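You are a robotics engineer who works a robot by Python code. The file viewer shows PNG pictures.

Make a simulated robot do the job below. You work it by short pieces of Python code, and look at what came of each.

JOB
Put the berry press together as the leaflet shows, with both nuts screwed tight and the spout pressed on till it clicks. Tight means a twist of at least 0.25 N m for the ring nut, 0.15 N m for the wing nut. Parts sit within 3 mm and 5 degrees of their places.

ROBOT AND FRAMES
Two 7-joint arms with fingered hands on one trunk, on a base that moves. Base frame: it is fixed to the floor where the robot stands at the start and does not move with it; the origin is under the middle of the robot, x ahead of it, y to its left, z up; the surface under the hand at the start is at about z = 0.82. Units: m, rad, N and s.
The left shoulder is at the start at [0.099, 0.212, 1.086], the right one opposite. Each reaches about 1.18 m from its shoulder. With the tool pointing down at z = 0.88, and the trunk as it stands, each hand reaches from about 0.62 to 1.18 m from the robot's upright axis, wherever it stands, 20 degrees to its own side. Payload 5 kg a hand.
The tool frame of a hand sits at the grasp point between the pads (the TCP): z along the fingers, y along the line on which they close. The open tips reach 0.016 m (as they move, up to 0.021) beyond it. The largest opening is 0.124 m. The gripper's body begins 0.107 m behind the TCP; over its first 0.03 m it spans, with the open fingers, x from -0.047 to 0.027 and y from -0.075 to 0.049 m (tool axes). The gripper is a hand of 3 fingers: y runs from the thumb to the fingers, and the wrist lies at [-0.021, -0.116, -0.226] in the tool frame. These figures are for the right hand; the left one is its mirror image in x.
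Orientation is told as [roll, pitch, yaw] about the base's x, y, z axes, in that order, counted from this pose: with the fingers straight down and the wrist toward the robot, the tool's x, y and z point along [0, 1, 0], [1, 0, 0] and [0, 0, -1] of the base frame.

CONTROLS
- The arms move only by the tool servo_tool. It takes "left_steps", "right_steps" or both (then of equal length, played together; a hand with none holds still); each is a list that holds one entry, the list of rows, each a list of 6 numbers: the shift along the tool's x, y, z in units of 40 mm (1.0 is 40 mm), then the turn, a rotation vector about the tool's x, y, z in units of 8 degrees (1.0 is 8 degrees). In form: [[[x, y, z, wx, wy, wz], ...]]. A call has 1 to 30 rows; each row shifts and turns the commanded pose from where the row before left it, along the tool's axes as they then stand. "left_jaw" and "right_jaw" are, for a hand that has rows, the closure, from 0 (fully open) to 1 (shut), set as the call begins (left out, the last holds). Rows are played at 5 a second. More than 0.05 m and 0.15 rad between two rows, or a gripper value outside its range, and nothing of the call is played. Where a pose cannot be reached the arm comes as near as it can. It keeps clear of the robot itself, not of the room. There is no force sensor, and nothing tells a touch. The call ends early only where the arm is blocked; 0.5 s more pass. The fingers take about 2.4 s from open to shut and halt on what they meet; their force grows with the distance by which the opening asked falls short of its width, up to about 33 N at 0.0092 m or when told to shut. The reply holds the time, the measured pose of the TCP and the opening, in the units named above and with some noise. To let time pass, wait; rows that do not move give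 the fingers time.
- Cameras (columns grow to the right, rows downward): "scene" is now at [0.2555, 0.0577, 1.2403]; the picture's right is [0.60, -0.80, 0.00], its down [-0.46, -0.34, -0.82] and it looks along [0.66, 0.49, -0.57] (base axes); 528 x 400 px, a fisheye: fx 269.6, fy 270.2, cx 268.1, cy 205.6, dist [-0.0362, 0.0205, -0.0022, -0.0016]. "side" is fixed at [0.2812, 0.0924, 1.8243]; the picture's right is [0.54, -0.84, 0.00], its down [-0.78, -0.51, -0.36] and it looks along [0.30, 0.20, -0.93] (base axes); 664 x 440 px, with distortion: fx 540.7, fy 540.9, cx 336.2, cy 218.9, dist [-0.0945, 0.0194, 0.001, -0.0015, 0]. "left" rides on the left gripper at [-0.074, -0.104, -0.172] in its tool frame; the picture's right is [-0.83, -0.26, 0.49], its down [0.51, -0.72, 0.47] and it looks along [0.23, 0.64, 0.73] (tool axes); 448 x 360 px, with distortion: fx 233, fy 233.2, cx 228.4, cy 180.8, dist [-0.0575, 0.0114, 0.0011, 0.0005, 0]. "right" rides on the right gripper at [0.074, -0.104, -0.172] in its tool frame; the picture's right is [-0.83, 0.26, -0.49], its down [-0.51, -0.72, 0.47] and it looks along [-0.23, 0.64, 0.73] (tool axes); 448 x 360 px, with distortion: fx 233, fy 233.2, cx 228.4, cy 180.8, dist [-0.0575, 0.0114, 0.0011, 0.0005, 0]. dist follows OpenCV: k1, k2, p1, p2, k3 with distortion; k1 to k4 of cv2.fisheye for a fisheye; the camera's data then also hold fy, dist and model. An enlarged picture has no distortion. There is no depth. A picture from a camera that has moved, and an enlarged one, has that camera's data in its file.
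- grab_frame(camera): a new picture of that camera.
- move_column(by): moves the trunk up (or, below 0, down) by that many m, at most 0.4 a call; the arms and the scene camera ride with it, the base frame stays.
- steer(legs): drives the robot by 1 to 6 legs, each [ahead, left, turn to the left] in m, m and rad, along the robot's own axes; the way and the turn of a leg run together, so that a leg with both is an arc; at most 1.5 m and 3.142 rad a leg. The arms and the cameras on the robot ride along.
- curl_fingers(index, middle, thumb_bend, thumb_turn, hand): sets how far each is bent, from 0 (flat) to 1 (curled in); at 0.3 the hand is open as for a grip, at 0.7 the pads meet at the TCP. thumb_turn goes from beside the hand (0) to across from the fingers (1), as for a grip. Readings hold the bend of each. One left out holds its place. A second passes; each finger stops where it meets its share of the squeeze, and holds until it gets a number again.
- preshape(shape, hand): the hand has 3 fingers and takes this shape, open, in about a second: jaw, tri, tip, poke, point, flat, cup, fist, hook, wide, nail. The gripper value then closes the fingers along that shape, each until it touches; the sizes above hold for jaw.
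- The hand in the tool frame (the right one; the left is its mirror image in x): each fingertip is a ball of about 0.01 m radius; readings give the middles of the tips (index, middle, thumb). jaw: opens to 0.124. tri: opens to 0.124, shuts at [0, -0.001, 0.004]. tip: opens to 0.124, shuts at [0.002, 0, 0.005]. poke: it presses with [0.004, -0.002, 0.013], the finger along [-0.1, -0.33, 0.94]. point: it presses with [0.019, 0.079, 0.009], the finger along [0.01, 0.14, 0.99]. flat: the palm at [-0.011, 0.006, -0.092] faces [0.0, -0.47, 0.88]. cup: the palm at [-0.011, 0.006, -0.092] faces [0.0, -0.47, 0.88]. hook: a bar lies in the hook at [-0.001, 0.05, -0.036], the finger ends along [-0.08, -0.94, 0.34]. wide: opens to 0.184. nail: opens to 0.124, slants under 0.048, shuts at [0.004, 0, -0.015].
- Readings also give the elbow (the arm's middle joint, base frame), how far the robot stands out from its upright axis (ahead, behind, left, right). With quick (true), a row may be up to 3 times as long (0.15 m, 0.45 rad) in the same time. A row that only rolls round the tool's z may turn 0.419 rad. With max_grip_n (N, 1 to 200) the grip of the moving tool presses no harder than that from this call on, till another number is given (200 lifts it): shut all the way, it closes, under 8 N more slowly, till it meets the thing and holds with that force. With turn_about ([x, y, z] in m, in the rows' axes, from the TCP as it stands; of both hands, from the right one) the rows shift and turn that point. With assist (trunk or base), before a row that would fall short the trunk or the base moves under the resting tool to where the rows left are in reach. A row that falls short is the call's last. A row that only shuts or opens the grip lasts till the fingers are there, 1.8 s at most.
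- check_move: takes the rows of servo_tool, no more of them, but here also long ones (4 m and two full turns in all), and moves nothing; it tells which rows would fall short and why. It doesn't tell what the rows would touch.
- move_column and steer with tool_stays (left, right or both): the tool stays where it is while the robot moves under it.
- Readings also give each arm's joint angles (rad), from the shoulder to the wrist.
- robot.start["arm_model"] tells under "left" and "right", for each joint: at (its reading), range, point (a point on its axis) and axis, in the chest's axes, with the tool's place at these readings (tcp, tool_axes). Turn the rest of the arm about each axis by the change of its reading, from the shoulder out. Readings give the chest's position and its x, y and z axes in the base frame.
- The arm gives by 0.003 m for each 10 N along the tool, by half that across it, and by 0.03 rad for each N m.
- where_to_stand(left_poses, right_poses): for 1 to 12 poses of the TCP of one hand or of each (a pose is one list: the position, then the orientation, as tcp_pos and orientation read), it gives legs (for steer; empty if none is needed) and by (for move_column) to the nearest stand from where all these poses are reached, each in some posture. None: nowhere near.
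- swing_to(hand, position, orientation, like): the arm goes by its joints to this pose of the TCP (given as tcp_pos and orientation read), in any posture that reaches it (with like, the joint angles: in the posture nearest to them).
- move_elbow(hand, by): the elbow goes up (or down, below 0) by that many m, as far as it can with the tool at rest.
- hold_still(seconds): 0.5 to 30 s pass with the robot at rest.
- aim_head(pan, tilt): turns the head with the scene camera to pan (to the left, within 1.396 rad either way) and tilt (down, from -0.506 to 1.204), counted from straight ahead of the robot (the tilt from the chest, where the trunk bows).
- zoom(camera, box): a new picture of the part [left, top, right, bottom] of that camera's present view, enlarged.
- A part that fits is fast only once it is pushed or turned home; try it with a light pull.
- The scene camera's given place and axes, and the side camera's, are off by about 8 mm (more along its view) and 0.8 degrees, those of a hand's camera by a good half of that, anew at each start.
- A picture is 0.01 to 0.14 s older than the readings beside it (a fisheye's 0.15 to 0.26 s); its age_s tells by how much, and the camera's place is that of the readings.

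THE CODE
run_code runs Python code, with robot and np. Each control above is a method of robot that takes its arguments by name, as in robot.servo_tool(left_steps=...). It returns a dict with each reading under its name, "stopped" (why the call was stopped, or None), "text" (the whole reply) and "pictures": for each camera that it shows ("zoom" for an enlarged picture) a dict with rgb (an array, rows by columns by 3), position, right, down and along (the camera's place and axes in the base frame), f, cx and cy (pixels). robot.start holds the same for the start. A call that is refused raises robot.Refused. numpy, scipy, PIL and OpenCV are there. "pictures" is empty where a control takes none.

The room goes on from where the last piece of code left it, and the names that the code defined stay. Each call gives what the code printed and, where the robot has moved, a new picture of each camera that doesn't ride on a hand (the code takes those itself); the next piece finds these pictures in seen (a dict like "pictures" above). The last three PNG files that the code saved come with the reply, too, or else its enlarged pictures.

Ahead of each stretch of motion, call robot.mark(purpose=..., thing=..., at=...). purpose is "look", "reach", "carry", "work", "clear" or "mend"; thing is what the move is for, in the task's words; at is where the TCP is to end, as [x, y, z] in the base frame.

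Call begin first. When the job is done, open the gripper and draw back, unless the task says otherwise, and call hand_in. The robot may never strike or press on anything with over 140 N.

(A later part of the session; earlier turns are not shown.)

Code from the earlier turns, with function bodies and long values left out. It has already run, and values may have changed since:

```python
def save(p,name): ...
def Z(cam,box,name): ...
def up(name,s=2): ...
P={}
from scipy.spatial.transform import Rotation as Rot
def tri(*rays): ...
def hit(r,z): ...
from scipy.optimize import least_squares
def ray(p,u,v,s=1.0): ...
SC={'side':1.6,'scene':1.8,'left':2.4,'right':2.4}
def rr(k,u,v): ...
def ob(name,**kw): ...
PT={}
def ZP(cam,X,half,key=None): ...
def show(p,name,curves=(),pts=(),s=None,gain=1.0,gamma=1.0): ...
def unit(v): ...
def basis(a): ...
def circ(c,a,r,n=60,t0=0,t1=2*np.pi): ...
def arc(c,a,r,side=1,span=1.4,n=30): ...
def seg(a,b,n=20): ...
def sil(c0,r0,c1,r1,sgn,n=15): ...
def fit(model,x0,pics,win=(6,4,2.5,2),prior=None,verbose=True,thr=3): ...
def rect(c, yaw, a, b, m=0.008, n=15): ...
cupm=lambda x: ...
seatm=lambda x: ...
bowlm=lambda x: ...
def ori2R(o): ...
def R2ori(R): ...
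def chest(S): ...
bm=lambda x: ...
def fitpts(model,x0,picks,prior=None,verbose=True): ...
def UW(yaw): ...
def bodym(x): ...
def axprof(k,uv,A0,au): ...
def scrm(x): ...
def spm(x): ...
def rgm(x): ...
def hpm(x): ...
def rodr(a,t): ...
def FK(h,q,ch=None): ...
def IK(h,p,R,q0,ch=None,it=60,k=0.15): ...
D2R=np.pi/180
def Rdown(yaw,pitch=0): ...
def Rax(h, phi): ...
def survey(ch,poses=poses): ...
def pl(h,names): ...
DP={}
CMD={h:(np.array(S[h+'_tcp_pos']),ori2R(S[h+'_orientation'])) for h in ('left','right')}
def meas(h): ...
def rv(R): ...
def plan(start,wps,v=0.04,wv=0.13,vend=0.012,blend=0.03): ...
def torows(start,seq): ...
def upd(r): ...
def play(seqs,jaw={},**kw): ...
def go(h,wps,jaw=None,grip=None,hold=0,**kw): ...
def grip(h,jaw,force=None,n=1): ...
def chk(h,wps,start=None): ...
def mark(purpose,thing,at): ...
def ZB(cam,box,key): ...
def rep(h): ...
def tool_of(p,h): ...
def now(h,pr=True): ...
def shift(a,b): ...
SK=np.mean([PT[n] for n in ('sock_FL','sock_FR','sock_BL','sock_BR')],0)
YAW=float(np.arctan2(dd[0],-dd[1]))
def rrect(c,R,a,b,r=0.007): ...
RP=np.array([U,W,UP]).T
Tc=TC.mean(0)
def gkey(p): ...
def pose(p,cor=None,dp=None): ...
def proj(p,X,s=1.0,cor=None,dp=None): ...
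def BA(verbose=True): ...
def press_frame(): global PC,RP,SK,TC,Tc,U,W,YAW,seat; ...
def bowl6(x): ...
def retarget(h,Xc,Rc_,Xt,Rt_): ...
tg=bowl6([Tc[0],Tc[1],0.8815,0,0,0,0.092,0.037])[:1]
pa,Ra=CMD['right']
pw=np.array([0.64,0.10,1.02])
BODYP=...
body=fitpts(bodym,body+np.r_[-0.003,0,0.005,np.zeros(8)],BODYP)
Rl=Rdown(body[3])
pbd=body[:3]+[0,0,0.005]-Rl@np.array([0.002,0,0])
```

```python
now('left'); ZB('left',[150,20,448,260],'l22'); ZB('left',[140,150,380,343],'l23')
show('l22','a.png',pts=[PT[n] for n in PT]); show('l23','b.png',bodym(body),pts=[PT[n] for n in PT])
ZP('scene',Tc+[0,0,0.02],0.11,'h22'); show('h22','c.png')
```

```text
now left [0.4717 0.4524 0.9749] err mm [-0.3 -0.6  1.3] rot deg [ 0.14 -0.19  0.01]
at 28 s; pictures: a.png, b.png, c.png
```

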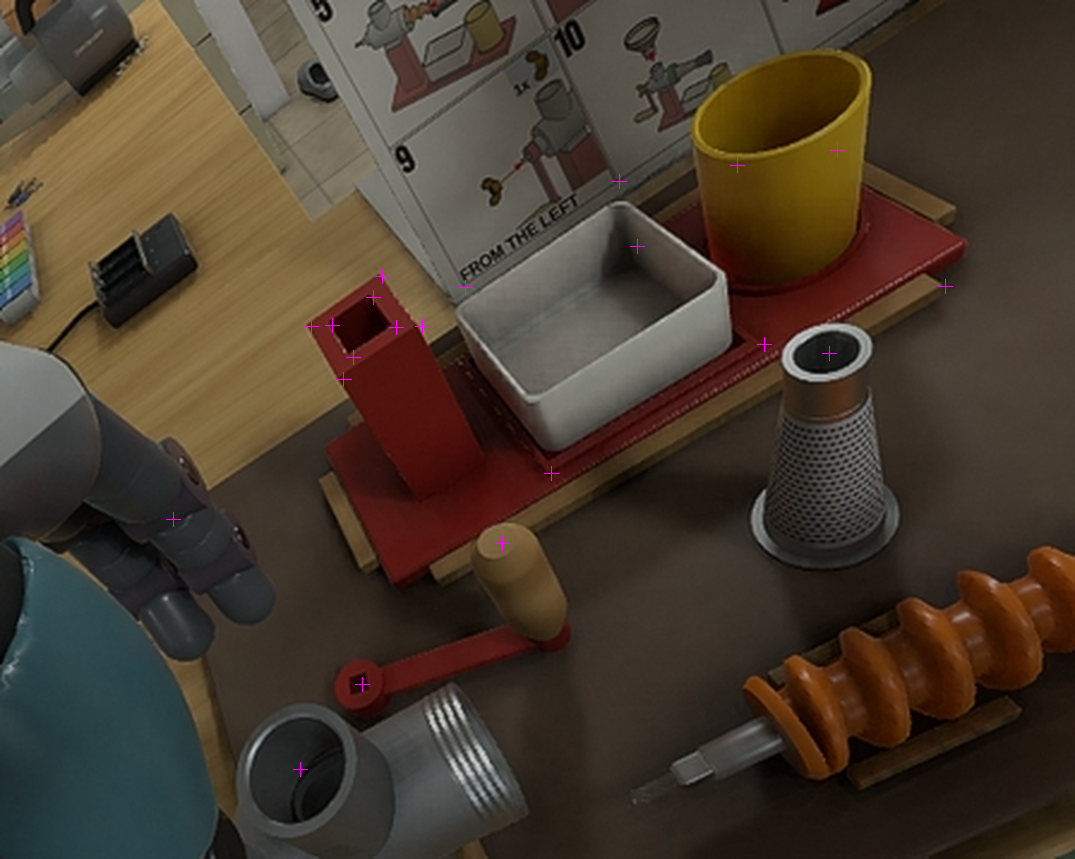

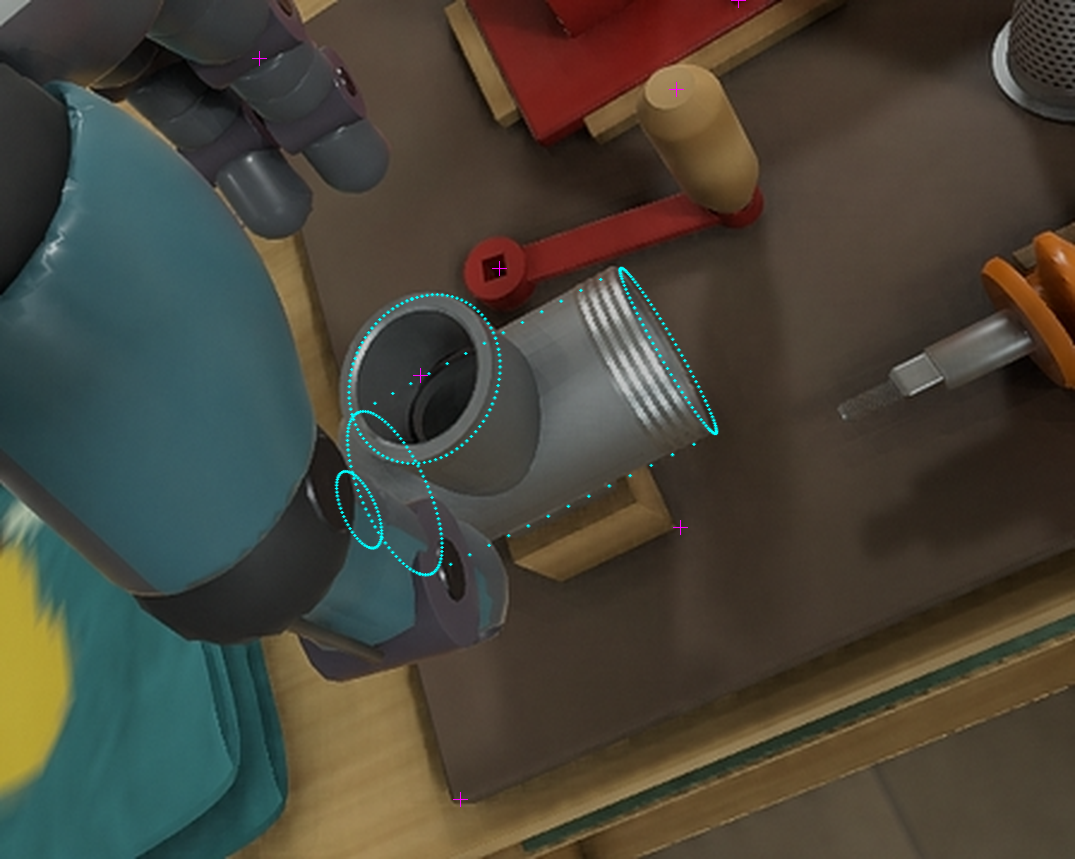

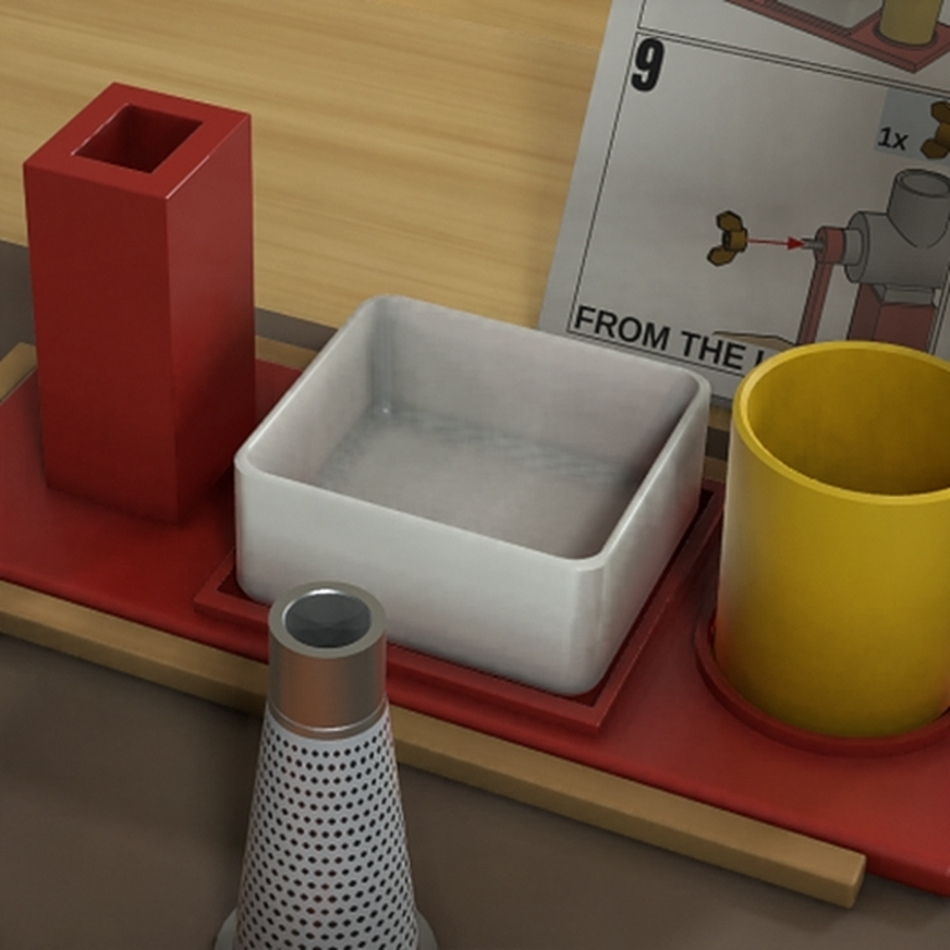

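```python
ob('post_BL',l22=(310,326)); ob('post_BR',l22=(381,275)); ob('post_FR',l22=(420,325)); ob('post_FL',l22=(341,378))
ob('knobtop',l22=(498,542),l23=(669,88)); ob('crankhole',l22=(359,684),l23=(495,267)); ob('screen_top',l22=(827,352)); ob('cleatF_R',l22=(943,285)); ob('tray_FL',l22=(548,472))
ob('neck',l22=(297,768),l23=(415,373)); ob('foot',l23=(672,526)); ob('matFL',l23=(454,800)); ob('leaf_x9',l22=(617,181)); ob('aug_tip',l23=(842,411),s8=(148,219),h8=(271,336),l2=(830,387))
BA(['post_FL','neck','knobtop','matFL','foot','discL','discR','wing']); press_frame()
BODYP['l23']=[(430,293),(342,385),(400,457),(560,296),(620,267),(712,432),(600,492)]
body=fitpts(bodym,body,BODYP)
Rl=Rdown(body[3]); pbd=body[:3]+[0,0,0.004]-Rl@np.array([0.002,0,0])
mark('reach','body',pbd)
go('left',[(pbd+[0,0,0.045],Rl),(pbd,Rl)],v=0.02,vend=0.006)
grip('left',1.0,30)
```

```text
post_FL [0.6358 0.4185 0.9375] [0.0008 0.0008 0.0009] {'s1': 0.4, 'h1': 0.3, 'l1': 0.3, 'r3': 0.2, 'r7': 0.5, 'r20': 0.7, 'l22': 0.4}
knobtop [0.5477 0.3829 0.9106] [0.0007 0.0008 0.001 ] {'s1': 0.4, 'h1': 0.5, 'l2': 0.5, 'l1': 0.8, 'h2': 1.5, 'l22': 0.2, 'l23': 0.9}
neck [0.4715 0.4549 0.9492] [0.0008 0.001  0.001 ] {'s1': 0.9, 'h1': 0.3, 'l2': 1.2, 'l22': 0.4, 'l23': 0.1}
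discL [0.3905 0.5109 1.2937] [0.0009 0.0013 0.001 ] {'s11': 0.1, 'h12': 0.1}
matFL [0.3942 0.5162 0.8318] [0.001  0.0013 0.0012] {'s7': 1.0, 'h7': 0.6, 'l2': 0.8, 'l23': 0.6}
foot [0.453  0.4318 0.8331] [0.0009 0.0011 0.0012] {'s7': 0.8, 'h7': 0.9, 'l23': 1.0}
wing [0.5657 0.01   0.8432] [0.0007 0.0007 0.0015] {'s9': 0.4, 'h9': 0.9, 'r7': 0.4}
discR [0.6296 0.0618 1.1648] [0.0009 0.0007 0.0008] {'h13': 0.2, 's13': 0.1}
side [ 0.0054 -0.0051  0.0028 -0.0094 -0.0026  0.0035] [0.0019 0.0019 0.0017 0.002  0.0019 0.002 ]
scene [ 0.0044 -0.002  -0.0015  0.0044 -0.0044  0.0062] [0.0013 0.0012 0.001  0.0019 0.0021 0.0017]
left [ 0.0003  0.0019 -0.0043  0.002   0.0043  0.0032] [0.0012 0.001  0.001  0.0022 0.0024 0.0021]
right [-0.0005  0.002  -0.003  -0.0029 -0.0072 -0.0003] [0.0008 0.0009 0.0008 0.0025 0.0021 0.0019]
left [ 0.5  0.1  0.1 -0.   0.4 -0.6] | left [-0.5 -0.  -0.2  0.2 -0.1  0.8] | right [-0.1 -0.8 -0.2  0.8 -0.2 -0.3] | right [ 0.4  0.6  0.1 -0.6 -0.  -0.1] | right [-0.3  0.7  0.5 -0.8 -0.1 -0.1] | right [ 0.1 -0.3 -0.4  0.4 -0.   0.6] | scene [-0.1  0.3  0.1 -0.1 -0.   0. ] | scene [-0.  -0.1  0.1  0.  -0.   0. ] | scene [ 0.2 -0.2 -0.2  0.1  0.  -0. ] | 
fit [0.6947 0.2273 0.8445 0.0325 0.0299] med res 0.31 n 340
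post [0.6608 0.4044 0.9374] [0.6607 0.4046 0.9375] tray [0.6773 0.3179 0.8458] yaw 0.1889348124803606
fitpts [0.4715 0.4548 0.8988 0.1896 0.0502 0.02   0.0235 0.0481 0.0371 0.0496 0.0111] res [ 2.6 -1.9 -2.7 -3.  -2.  -1.4  0.9 -1.6 -0.3 -0.9  0.   1.8  0.6 -3.1  1.   4.1 -2.1 -0.5  0.2  0.2 -0.7 -1.6 -1.4 -0.8 -1.6  3.   1.8 -0.6  3.6  3.9  2.7
  1.8  1.4  0.4  0.7 -1.5 -1.2 -0.4  1.2 -3.7 -0.9  1.2  1.1  4.8]
left t 30.0 tcp [0.4743 0.4525 0.904 ] err mm [ 2.4 -0.4  1.2] rot deg [ 0.02 -0.11 -0.03] w 0.0848 q [0.328, 1.023, 0.777, 2.513, 1.094, -1.738, 0.635] elbow [0.0563, 0.6316, 0.8585] chest [0.0829, 0.0005, 1.0962] [-0.0034, -0.0049, 0.0] stopped None
left t 32.8 tcp [0.4759 0.4526 0.9038] err mm [ 4.  -0.3  1. ] rot deg [ 0.02 -0.11 -0.03] w 0.0358 q [0.328, 1.021, 0.777, 2.513, 1.093, -1.737, 0.634] elbow [0.0563, 0.6316, 0.8585] chest [0.083, 0.0007, 1.0962] [-0.0034, -0.0049, 0.0] stopped None
tips [[-0.0084, 0.0273, 0.0051], [0.016, 0.0275, 0.0045], [0.0, -0.0341, 0.0031]] [0.59, 0.59, 0.57, 1.0]
at 33 s; pictures: scene, side
```

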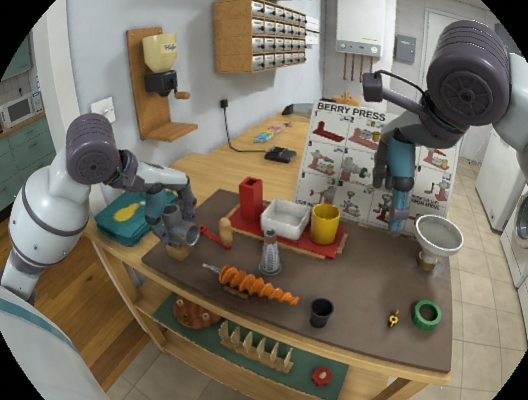

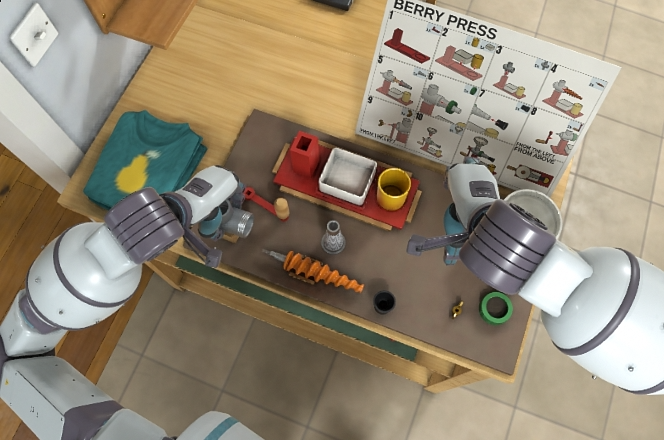

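```python
now('left'); ZP('scene',body[:3],0.08,'h24'); ZB('left',[140,130,380,323],'l24'); ZP('side',body[:3],0.066,'s24')
show('h24','a.png',bodym(body),gamma=0.8); show('l24','b.png',bodym(body)); show('s24','c.png',bodym(body))
```

```text
now left [0.4733 0.4526 0.9029] err mm [ 1.3 -0.3  0.1] rot deg [ 0.13 -0.2  -0.04]
at 33 s; pictures: a.png, b.png, c.png
```

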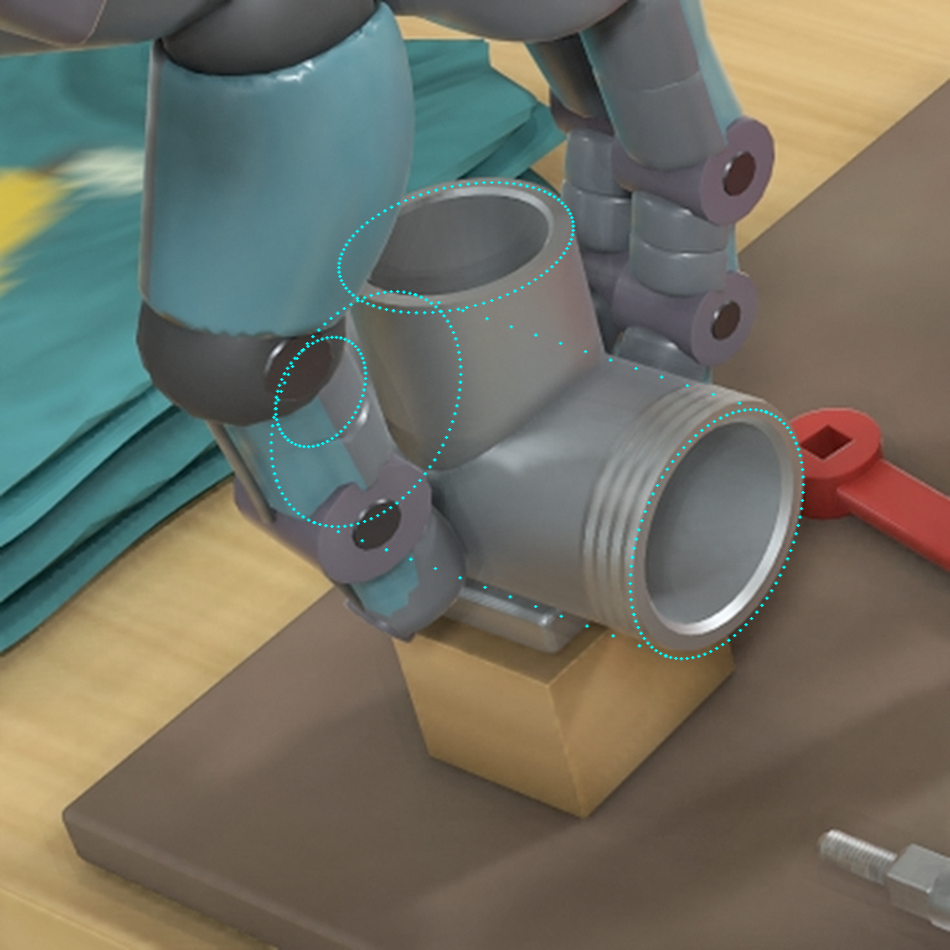

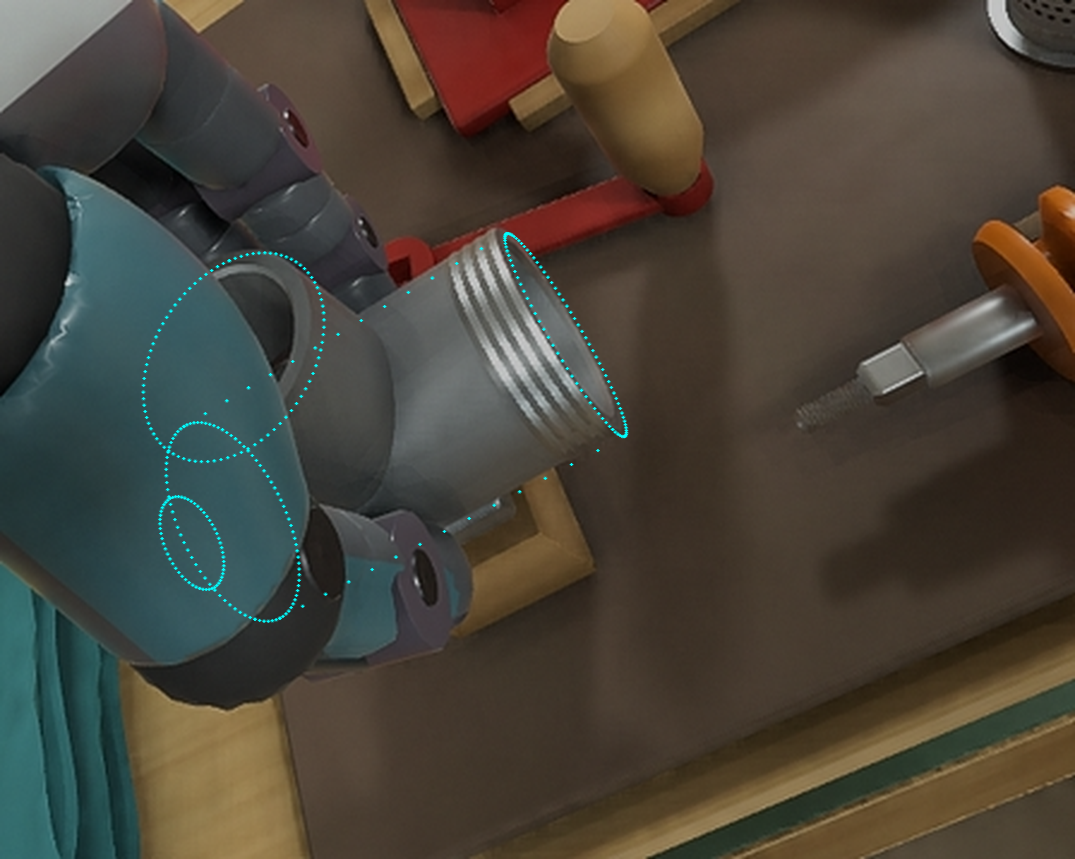

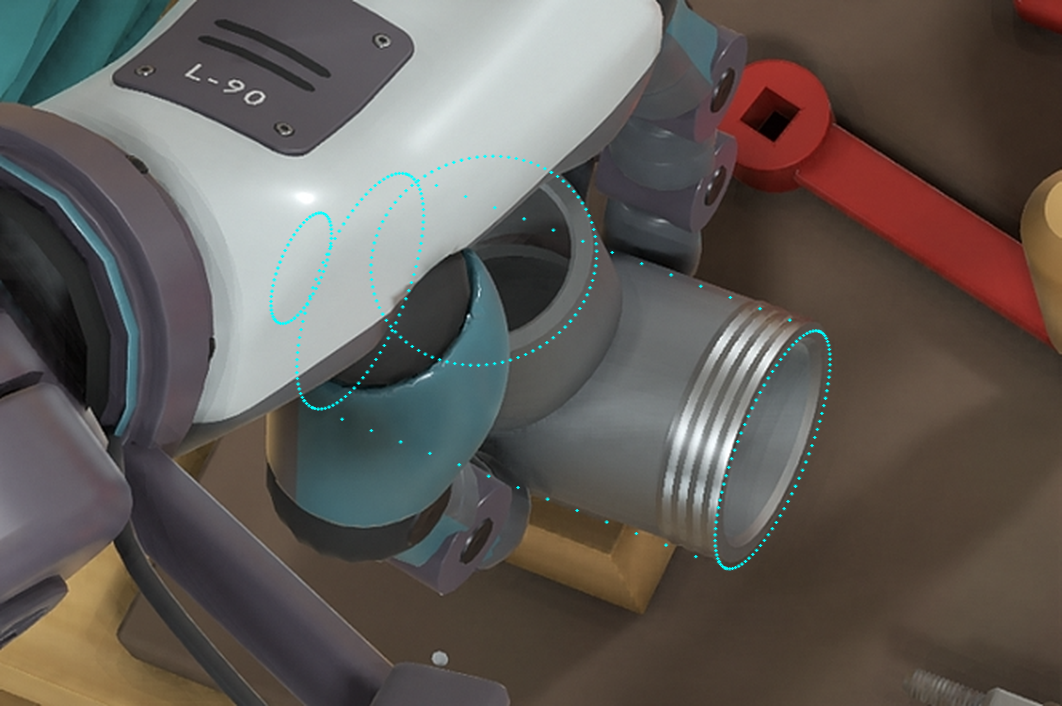

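```python
Rl2=Rdown(YAW); bt=Rl.T@(body[:3]+[0,0,0.001]-pbd)
O=np.array([SK[0],SK[1],0.9375+0.031]); pov=O+[0,0,0.040]-Rl2@bt
mark('carry','body',O-Rl2@bt)
go('left',[(pbd+[0,0,0.06],Rl),(pbd+[0.02,-0.005,0.115],Rl),(pov+[0,0,0.012],Rl2),(pov,Rl2)],v=0.03,vend=0.005,blend=0.016,hold=1)
```

```text
left t 35.9 tcp [0.6613 0.4021 1.0126] err mm [ 0.2 -0.5  1.1] rot deg [ 0.02 -0.11  0.  ] w 0.0357 q [0.271, 1.873, 0.569, 2.14, 1.375, -1.185, 1.0] elbow [0.1852, 0.6652, 1.226] chest [0.083, 0.0006, 1.0966] [-0.0034, -0.0049, 0.0] stopped None
at 36 s; pictures: scene, side
```

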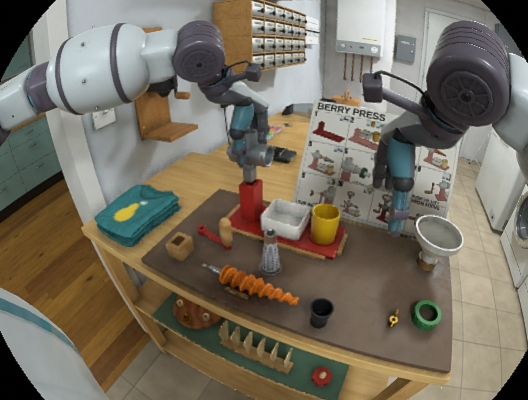

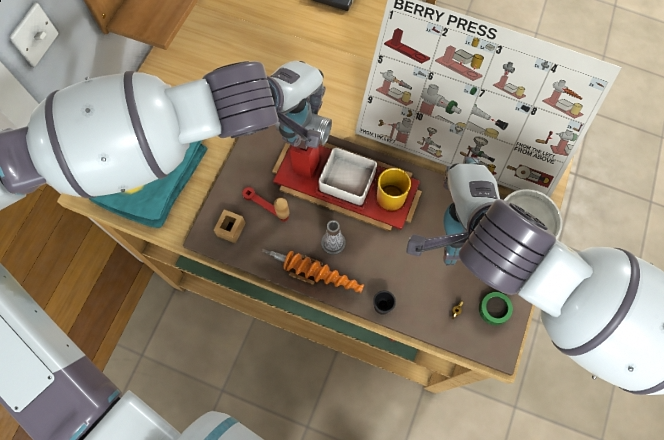

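```python
now('left'); ZP('scene',O+[0,0,0.015],0.075,'h25'); ZP('right',O+[0,0,0.015],0.07,'r25'); ZB('left',[140,130,380,323],'l25'); ZP('side',O+[0,0,0.02],0.066,'s25')
b1=body.copy(); b1[:3]=O+[0,0,0.04]; b1[3]=YAW
pp_=[PT[n] for n in PT if n[:4] in('post','sock')]
show('h25','a.png',bodym(b1),pp_,gamma=0.8); show('r25','b.png',bodym(b1),pp_,gamma=0.8); show('l25','c.png',bodym(b1),pp_,gamma=0.8)
```

```text
now left [0.6602 0.4029 1.012 ] err mm [-0.9  0.3  0.5] rot deg [ 0.17 -0.21 -0.08]
at 36 s; pictures: a.png, b.png, c.png
```

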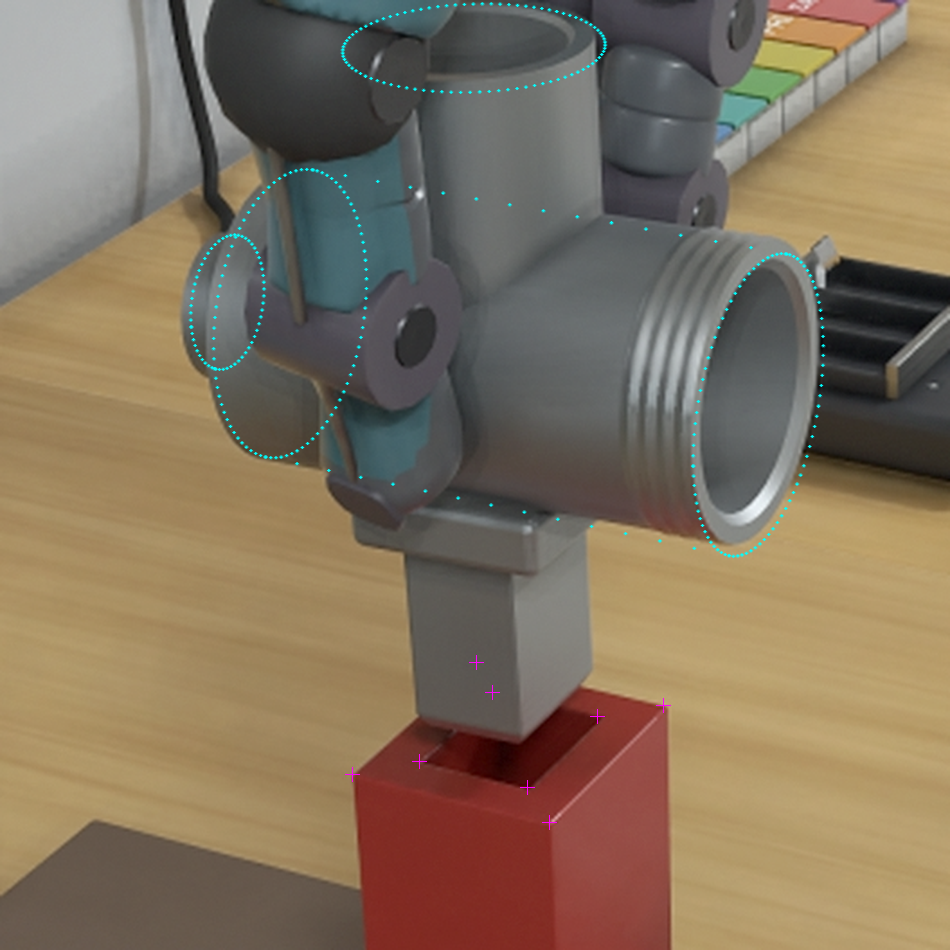

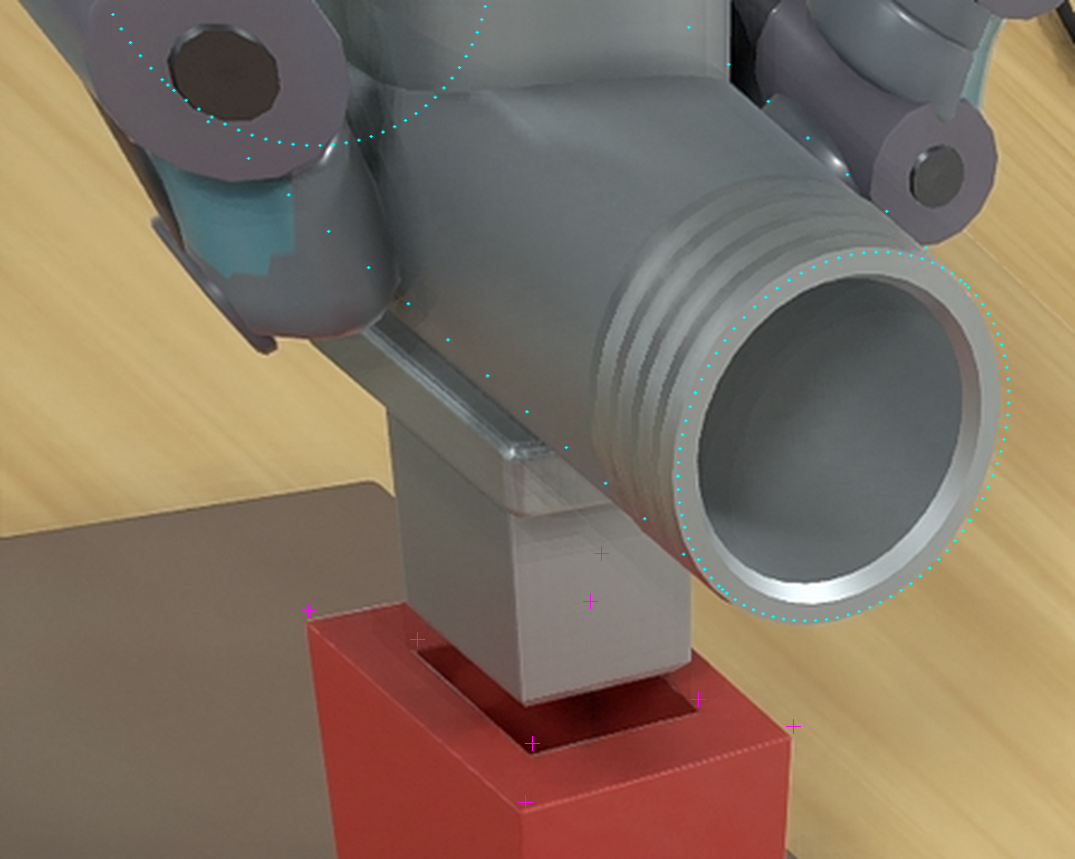

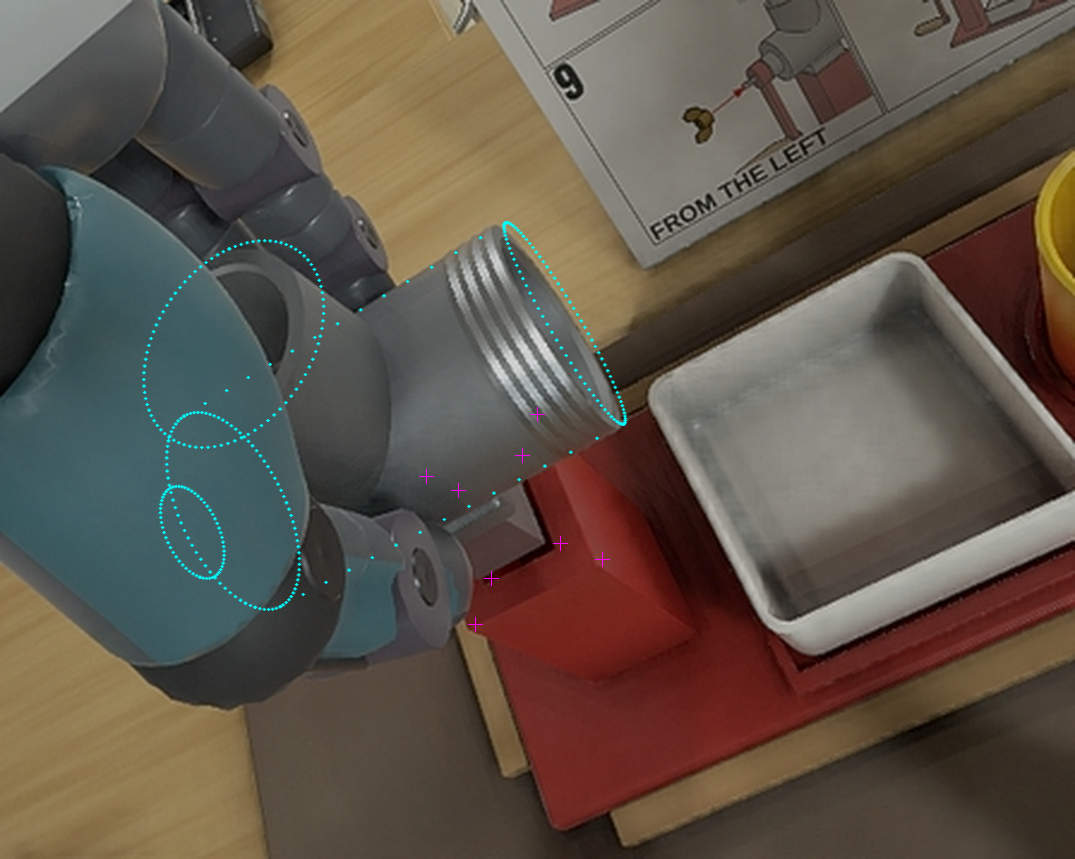

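```python
def loc(k,obs,more={}):
    p=P[k]; g=gkey(p); allobs={k:obs,**more}
    pri=np.array([6,6,6,6,6,6])*1e-4 if p['cam'] in('scene','side') else np.array([10,10,10,20,20,20])*1e-4
    def f(x):
        return np.concatenate([(proj(P[kk],np.array([PT[n] for n in o]),SC[p['cam']],None,{g:x})-np.array(list(o.values()))).ravel()/1.2 for kk,o in allobs.items()]+[x/pri])
    s=least_squares(f,np.zeros(6),x_scale=0.001); DP[g]=s.x; print('loc',k,np.round(s.x*1000,1),'res',np.round(s.fun[:-6]*1.2,1))
loc('h25',{'post_FL':(353,776),'post_FR':(551,824),'post_BR':(667,709),'sock_FL':(422,764),'sock_FR':(528,788),'sock_BR':(598,718)})
loc('r25',{'post_FL':(307,622),'post_FR':(524,812),'post_BR':(791,738),'sock_FL':(417,652),'sock_FR':(532,754),'sock_BR':(697,710)})
loc('l25',{'post_FR':(595,560),'sock_FR':(553,545),'sock_FL':(484,581),'leaf_9BL':(654,245),'leaf_x9':(886,112),'tray_FL':(797,694)})
def PF(X,ref=None): return np.round(RP.T@(np.asarray(X)-(O if ref is None else ref))*1000,1)
for n,obs in {'FR':dict(h25=(521,737),r25=(524,699),l25=(545,542)),'FL':dict(h25=(419,714),r25=(407,603)),'BR':dict(h25=(591,668),r25=(690,660)),'topFR':dict(h25=(513,572),r25=(512,516))}.items():
    x,e=tri(*[rr(k,*uv) for k,uv in obs.items()]); print(n,PF(x,SK),e)
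for n in ('sock_FR','sock_FL','sock_BR','sock_BL'): print(n,PF(PT[n],SK))
```

```text
loc h25 [-0.2 -0.3 -0.   0.2 -0.2 -0.1] res [ 0.9  0.3 -0.   0.8 -1.8 -2.1 -0.8 -1.   0.6  1.1  0.9  0.6]
loc r25 [ 0.4 -0.6 -0.4  1.9  0.4  0.7] res [ 0.9  0.3  0.1  1.6  0.4 -1.2 -0.7 -1.3 -0.6  0.2  0.   0.1]
loc l25 [ 1.9  0.2  1.   1.4 -1.8 -2.5] res [ 1.6  1.2  0.9  0.8  0.7 -0.5 -0.7  0.2 -1.  -0.8 -1.6 -1.1]
FR [ 11.7 -15.5  11.2] [0.0007, 0.0006, 0.0003]
FL [ -8.1 -15.6  10.6] [0.0007, 0.0007]
BR [10.4 11.3 10.3] [0.0007, 0.0007]
topFR [ 12.5 -16.4  41. ] [0.0017, 0.0017]
sock_FR [ 10.7 -13.3   0.1]
sock_FL [-10.2 -13.2  -0. ]
sock_BR [10.1 13.3 -0.1]
sock_BL [-10.6  13.2  -0. ]
at 36 s; pictures: none, as the robot has not moved
```

```python
def body6(x,peg=True):
    R=RP@Rot.from_rotvec(x[3:6]).as_matrix(); c=x[:3]; u,w,z=R.T; L=lambda a,b,h:c+u*a+w*b+z*h
    cs=[circ(L(0,0,0.0502),z,0.02,90),circ(L(0.0481,0,0),u,0.0235,90),sil(L(-0.037,0,0),0.0235,L(0.035,0,0),0.0235,1),sil(L(-0.037,0,0),0.0235,L(0.035,0,0),0.0235,-1),
        sil(L(0,0,0.02),0.02,L(0,0,0.05),0.02,1),sil(L(0,0,0.02),0.02,L(0,0,0.05),0.02,-1),circ(L(-0.0496,0,0),u,0.0111,40)]
    if peg:
        a,b,h,du=x[6]/2,x[7]/2,-x[8],x[9]
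        cs+=[seg(L(du+sa*a,sb*b,-0.031),L(du+sa*a,sb*b,h)) for sa,sb in((1,-1),(-1,-1),(1,1))]+[seg(L(du-a,-b,h),L(du+a,-b,h)),seg(L(du+a,-b,h),L(du+a,b,h))]
    return cs
x=fitpts(body6,[*(O+[-0.002,-0.001,0.04]),0,-0.02,0,0.02,0.026,0.06,0],{
 'h25':[(406,560),(418,705),(514,590),(520,725),(585,545),(590,660),(470,726),(556,703),(600,120),(602,200),(640,219),(560,514),(818,380),(783,250),(733,545),(696,430),(183,310),(490,80)],
 'r25':[(388,420),(405,595),(513,535),(523,685),(690,590),(690,650),(465,650),(610,679),(728,20),(780,124),(840,172),(570,463),(998,400),(880,246),(808,626),(677,460)],
 'l25':[(400,287),(540,466),(505,228),(617,422),(585,330),(260,251),(314,330),(520,555)]},prior=[1,1,1,1,1,1,0.0003,0.0003,0.001,0.001])
Rx=RP@Rot.from_rotvec(x[3:6]).as_matrix(); print('axis pt',PF(x[:3]),'peg bottom',PF(x[:3]-Rx[:,2]*x[8]+Rx[:,0]*x[9],SK),'rot deg',x[3:6]/D2R)
show('h25','a.png',body6(x),gamma=0.8); show('r25','b.png',body6(x),gamma=0.8); xb=x.copy()
```

```text
fitpts [ 0.6585  0.4036  1.0104  0.0116 -0.0105  0.026   0.0198  0.0259  0.0629 -0.0004] res [ 0.5  0.8  0.8  3.6  1.8  2.8 -3.5 -4.3 -1.2 -2.9 -2.9 -1.5 -1.1 -6.  -2.7  2.3  0.5 -7.2 -2.5  1.  -2.3 -1.1 -1.9 -1.5  1.2  4.3  2.2  1.6 -2.2  0.4 -2.1
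  1.   4.  -1.1  4.3 -2.1 -0.7 -1.3  4.3 -4.   4.4  3.4 -0.   0.   0.   0.   0.   0.  -0.7 -0.3  2.9 -0.4]
axis pt [ 0.5 -2.4 41.9] peg bottom [ 0.7 -1.6 10. ] rot deg [ 0.6667 -0.6014  1.4898]
at 36 s; pictures: a.png, b.png
```

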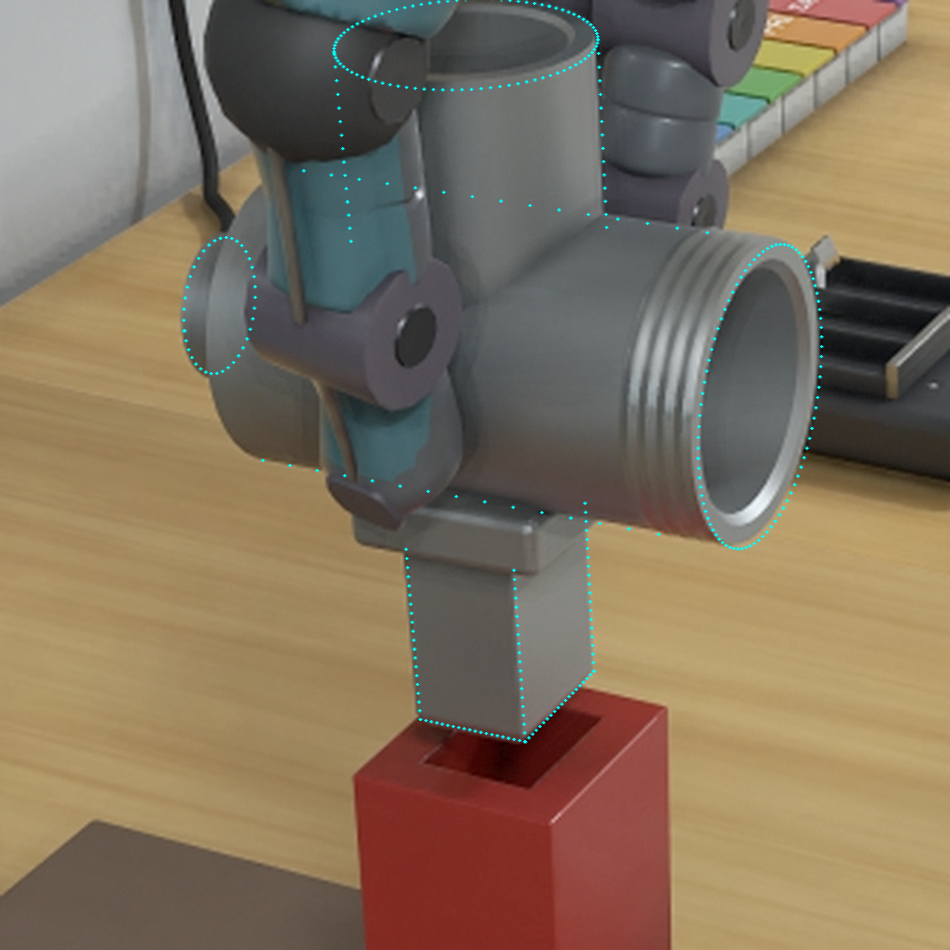

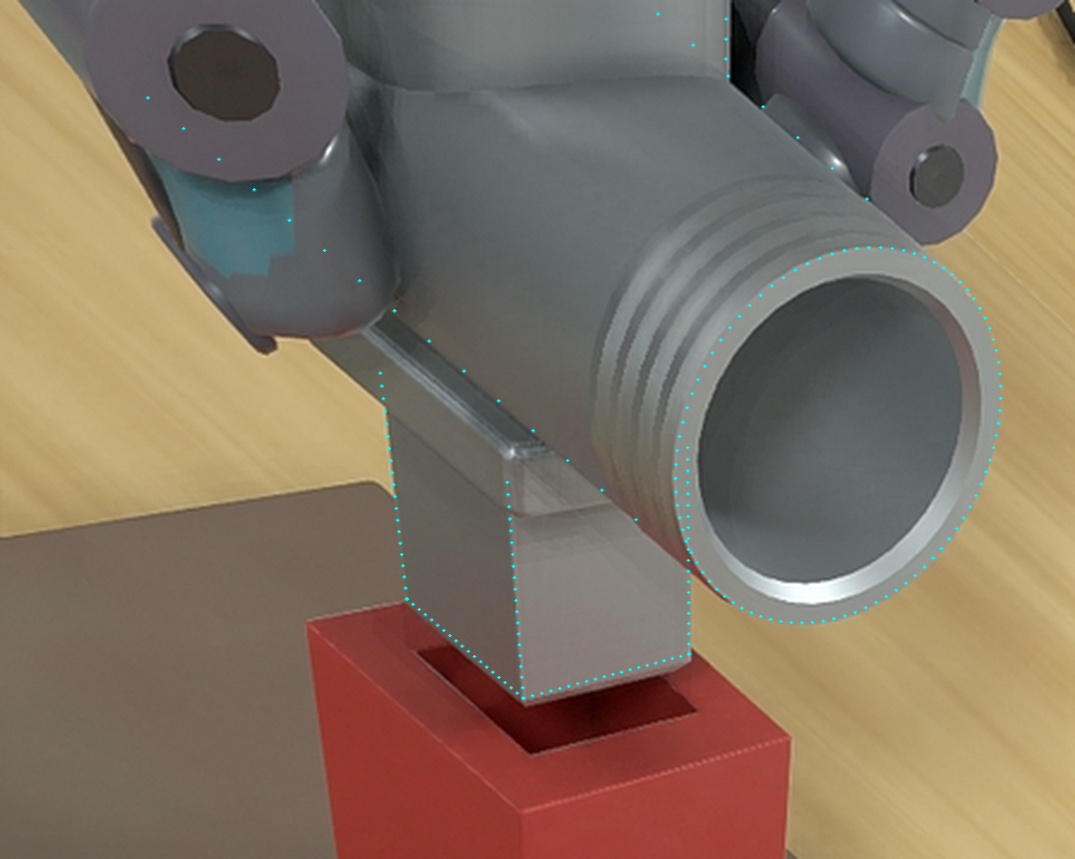

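```python
Rx=RP@Rot.from_rotvec([0.010,-0.010,0.018]).as_matrix(); pegb=SK+RP@np.array([0.0007,-0.0017,0.010])
pa,Ra=retarget('left',pegb,Rx,SK+[0,0,0.003],RP)
go('left',[(pa,Ra),(pa-[0,0,0.008],Ra)],v=0.003,wv=0.02,vend=0.003,blend=0,hold=1)
```

```text
left t 37.4 tcp [0.6645 0.4039 0.997 ] err mm [1.2 0.8 0.5] rot deg [-0.26 -0.17  0.  ] w 0.0351 q [0.248, 1.874, 0.557, 2.135, 1.37, -1.161, 0.986] elbow [0.188, 0.6625, 1.2224] chest [0.083, 0.0008, 1.0966] [-0.0034, -0.0049, 0.0] stopped None
at 37 s; pictures: scene, side
```

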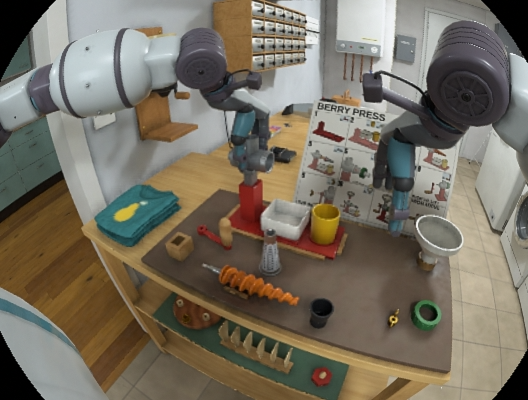

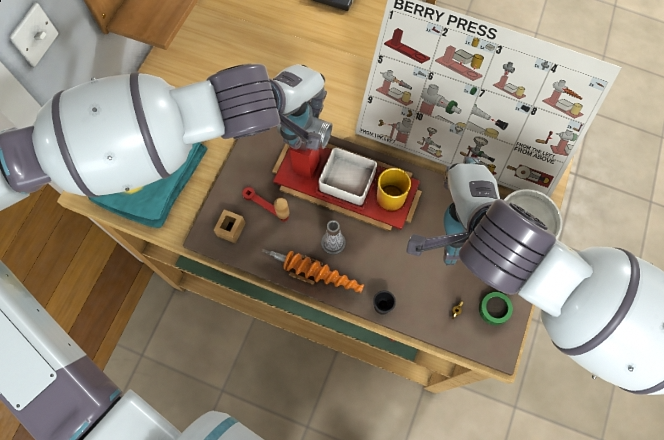

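```python
now('left'); ZP('scene',O+[0,0,0.015],0.075,'h26'); ZP('right',O+[0,0,0.015],0.07,'r26')
x=xb.copy(); x[:3]=O+[0,0,0.0269]; x[3:6]=0
show('h26','a.png',body6(x),pp_,gamma=0.8); show('r26','b.png',body6(x),pp_,gamma=0.8)
```

```text
now left [0.6631 0.4028 0.997 ] err mm [-0.3 -0.3  0.5] rot deg [-0.36 -0.16  0.07]
at 37 s; pictures: a.png, b.png
```

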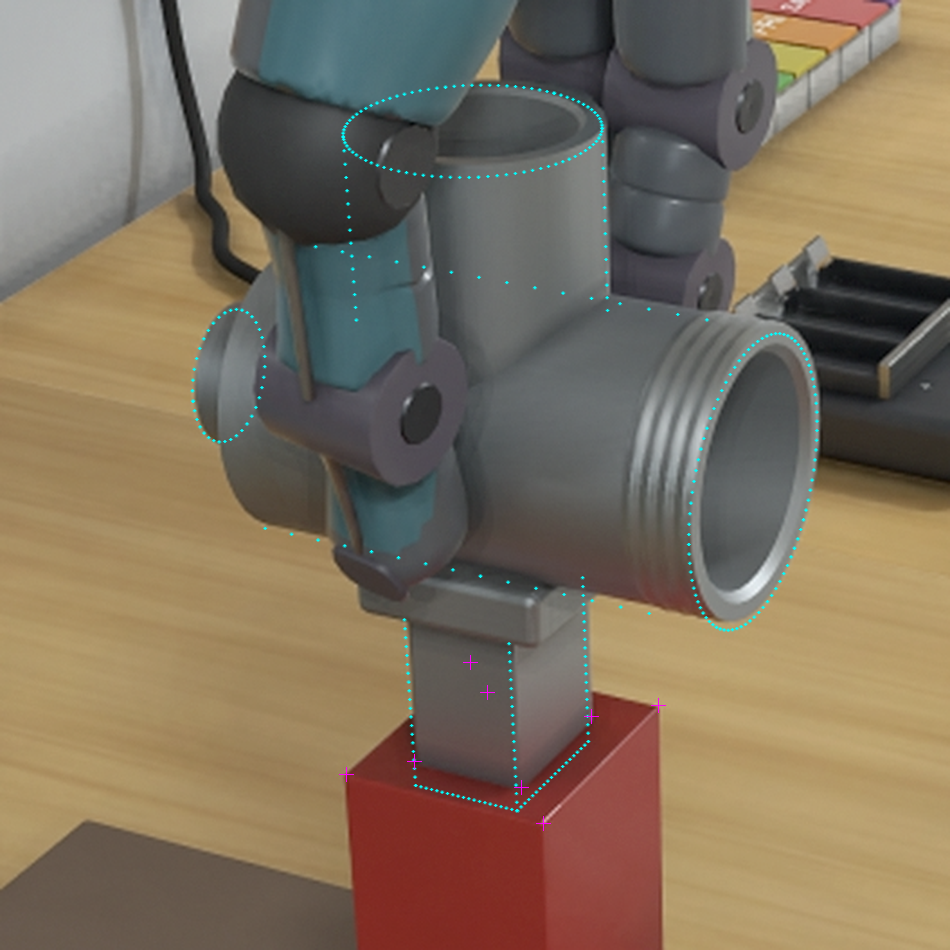

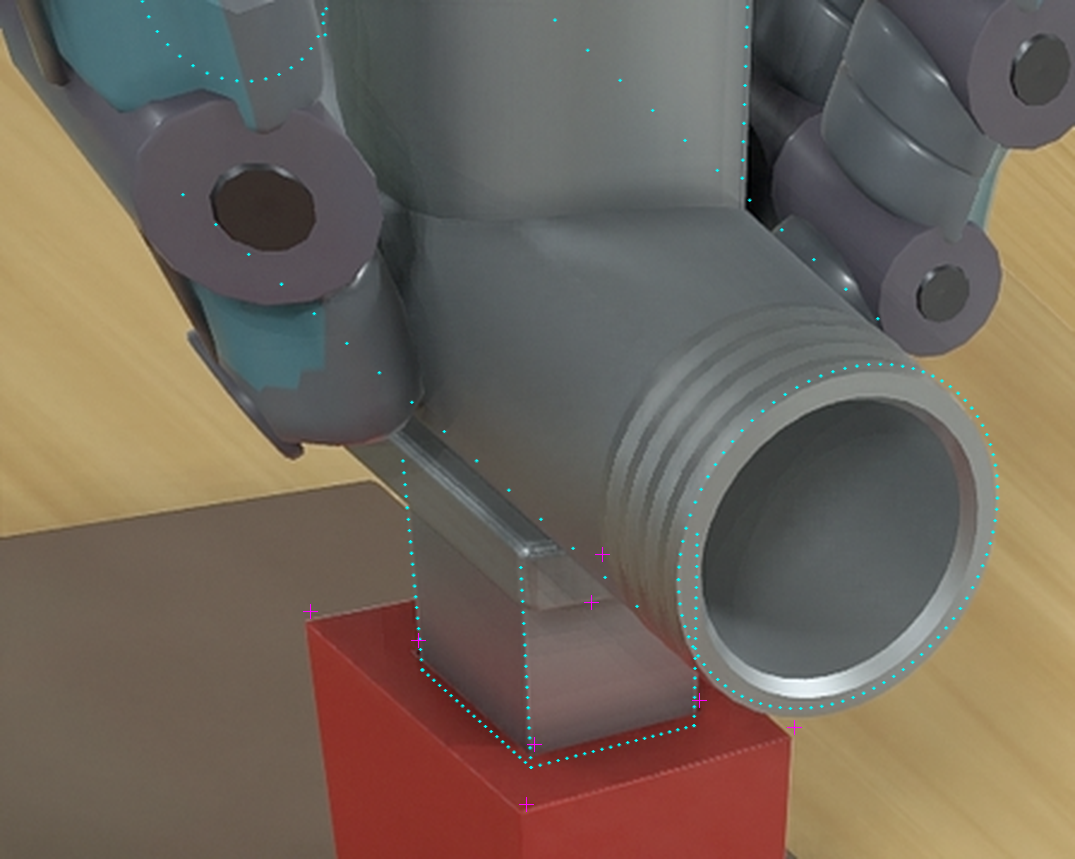

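```python
pa,Ra=CMD['left']
mark('work','body',pa-[0,0,0.027])
go('left',[(pa-[0,0,0.0305],Ra)],v=0.006,vend=0.003,hold=2)
now('left'); ZP('scene',O+[0,0,0.0],0.075,'h27'); ZP('right',O+[0,0,0.0],0.07,'r27')
x=xb.copy(); x[:3]=O; x[3:6]=0
show('h27','a.png',body6(x,False),gamma=0.8); show('r27','b.png',gamma=0.8)
```

```text
left t 39.1 tcp [0.6636 0.4027 0.9711] err mm [ 0.3 -0.4  5.1] rot deg [-0.34 -0.35  0.  ] w 0.035 q [0.218, 1.864, 0.532, 2.154, 1.312, -1.127, 1.019] elbow [0.1897, 0.6639, 1.2131] chest [0.0823, -0.0003, 1.096] [-0.0034, -0.0049, 0.0] stopped None
now left [0.6612 0.4032 0.97  ] err mm [-2.2  0.1  4. ] rot deg [-0.19 -0.27  0.09]
at 39 s; pictures: scene, side, a.png, b.png
```

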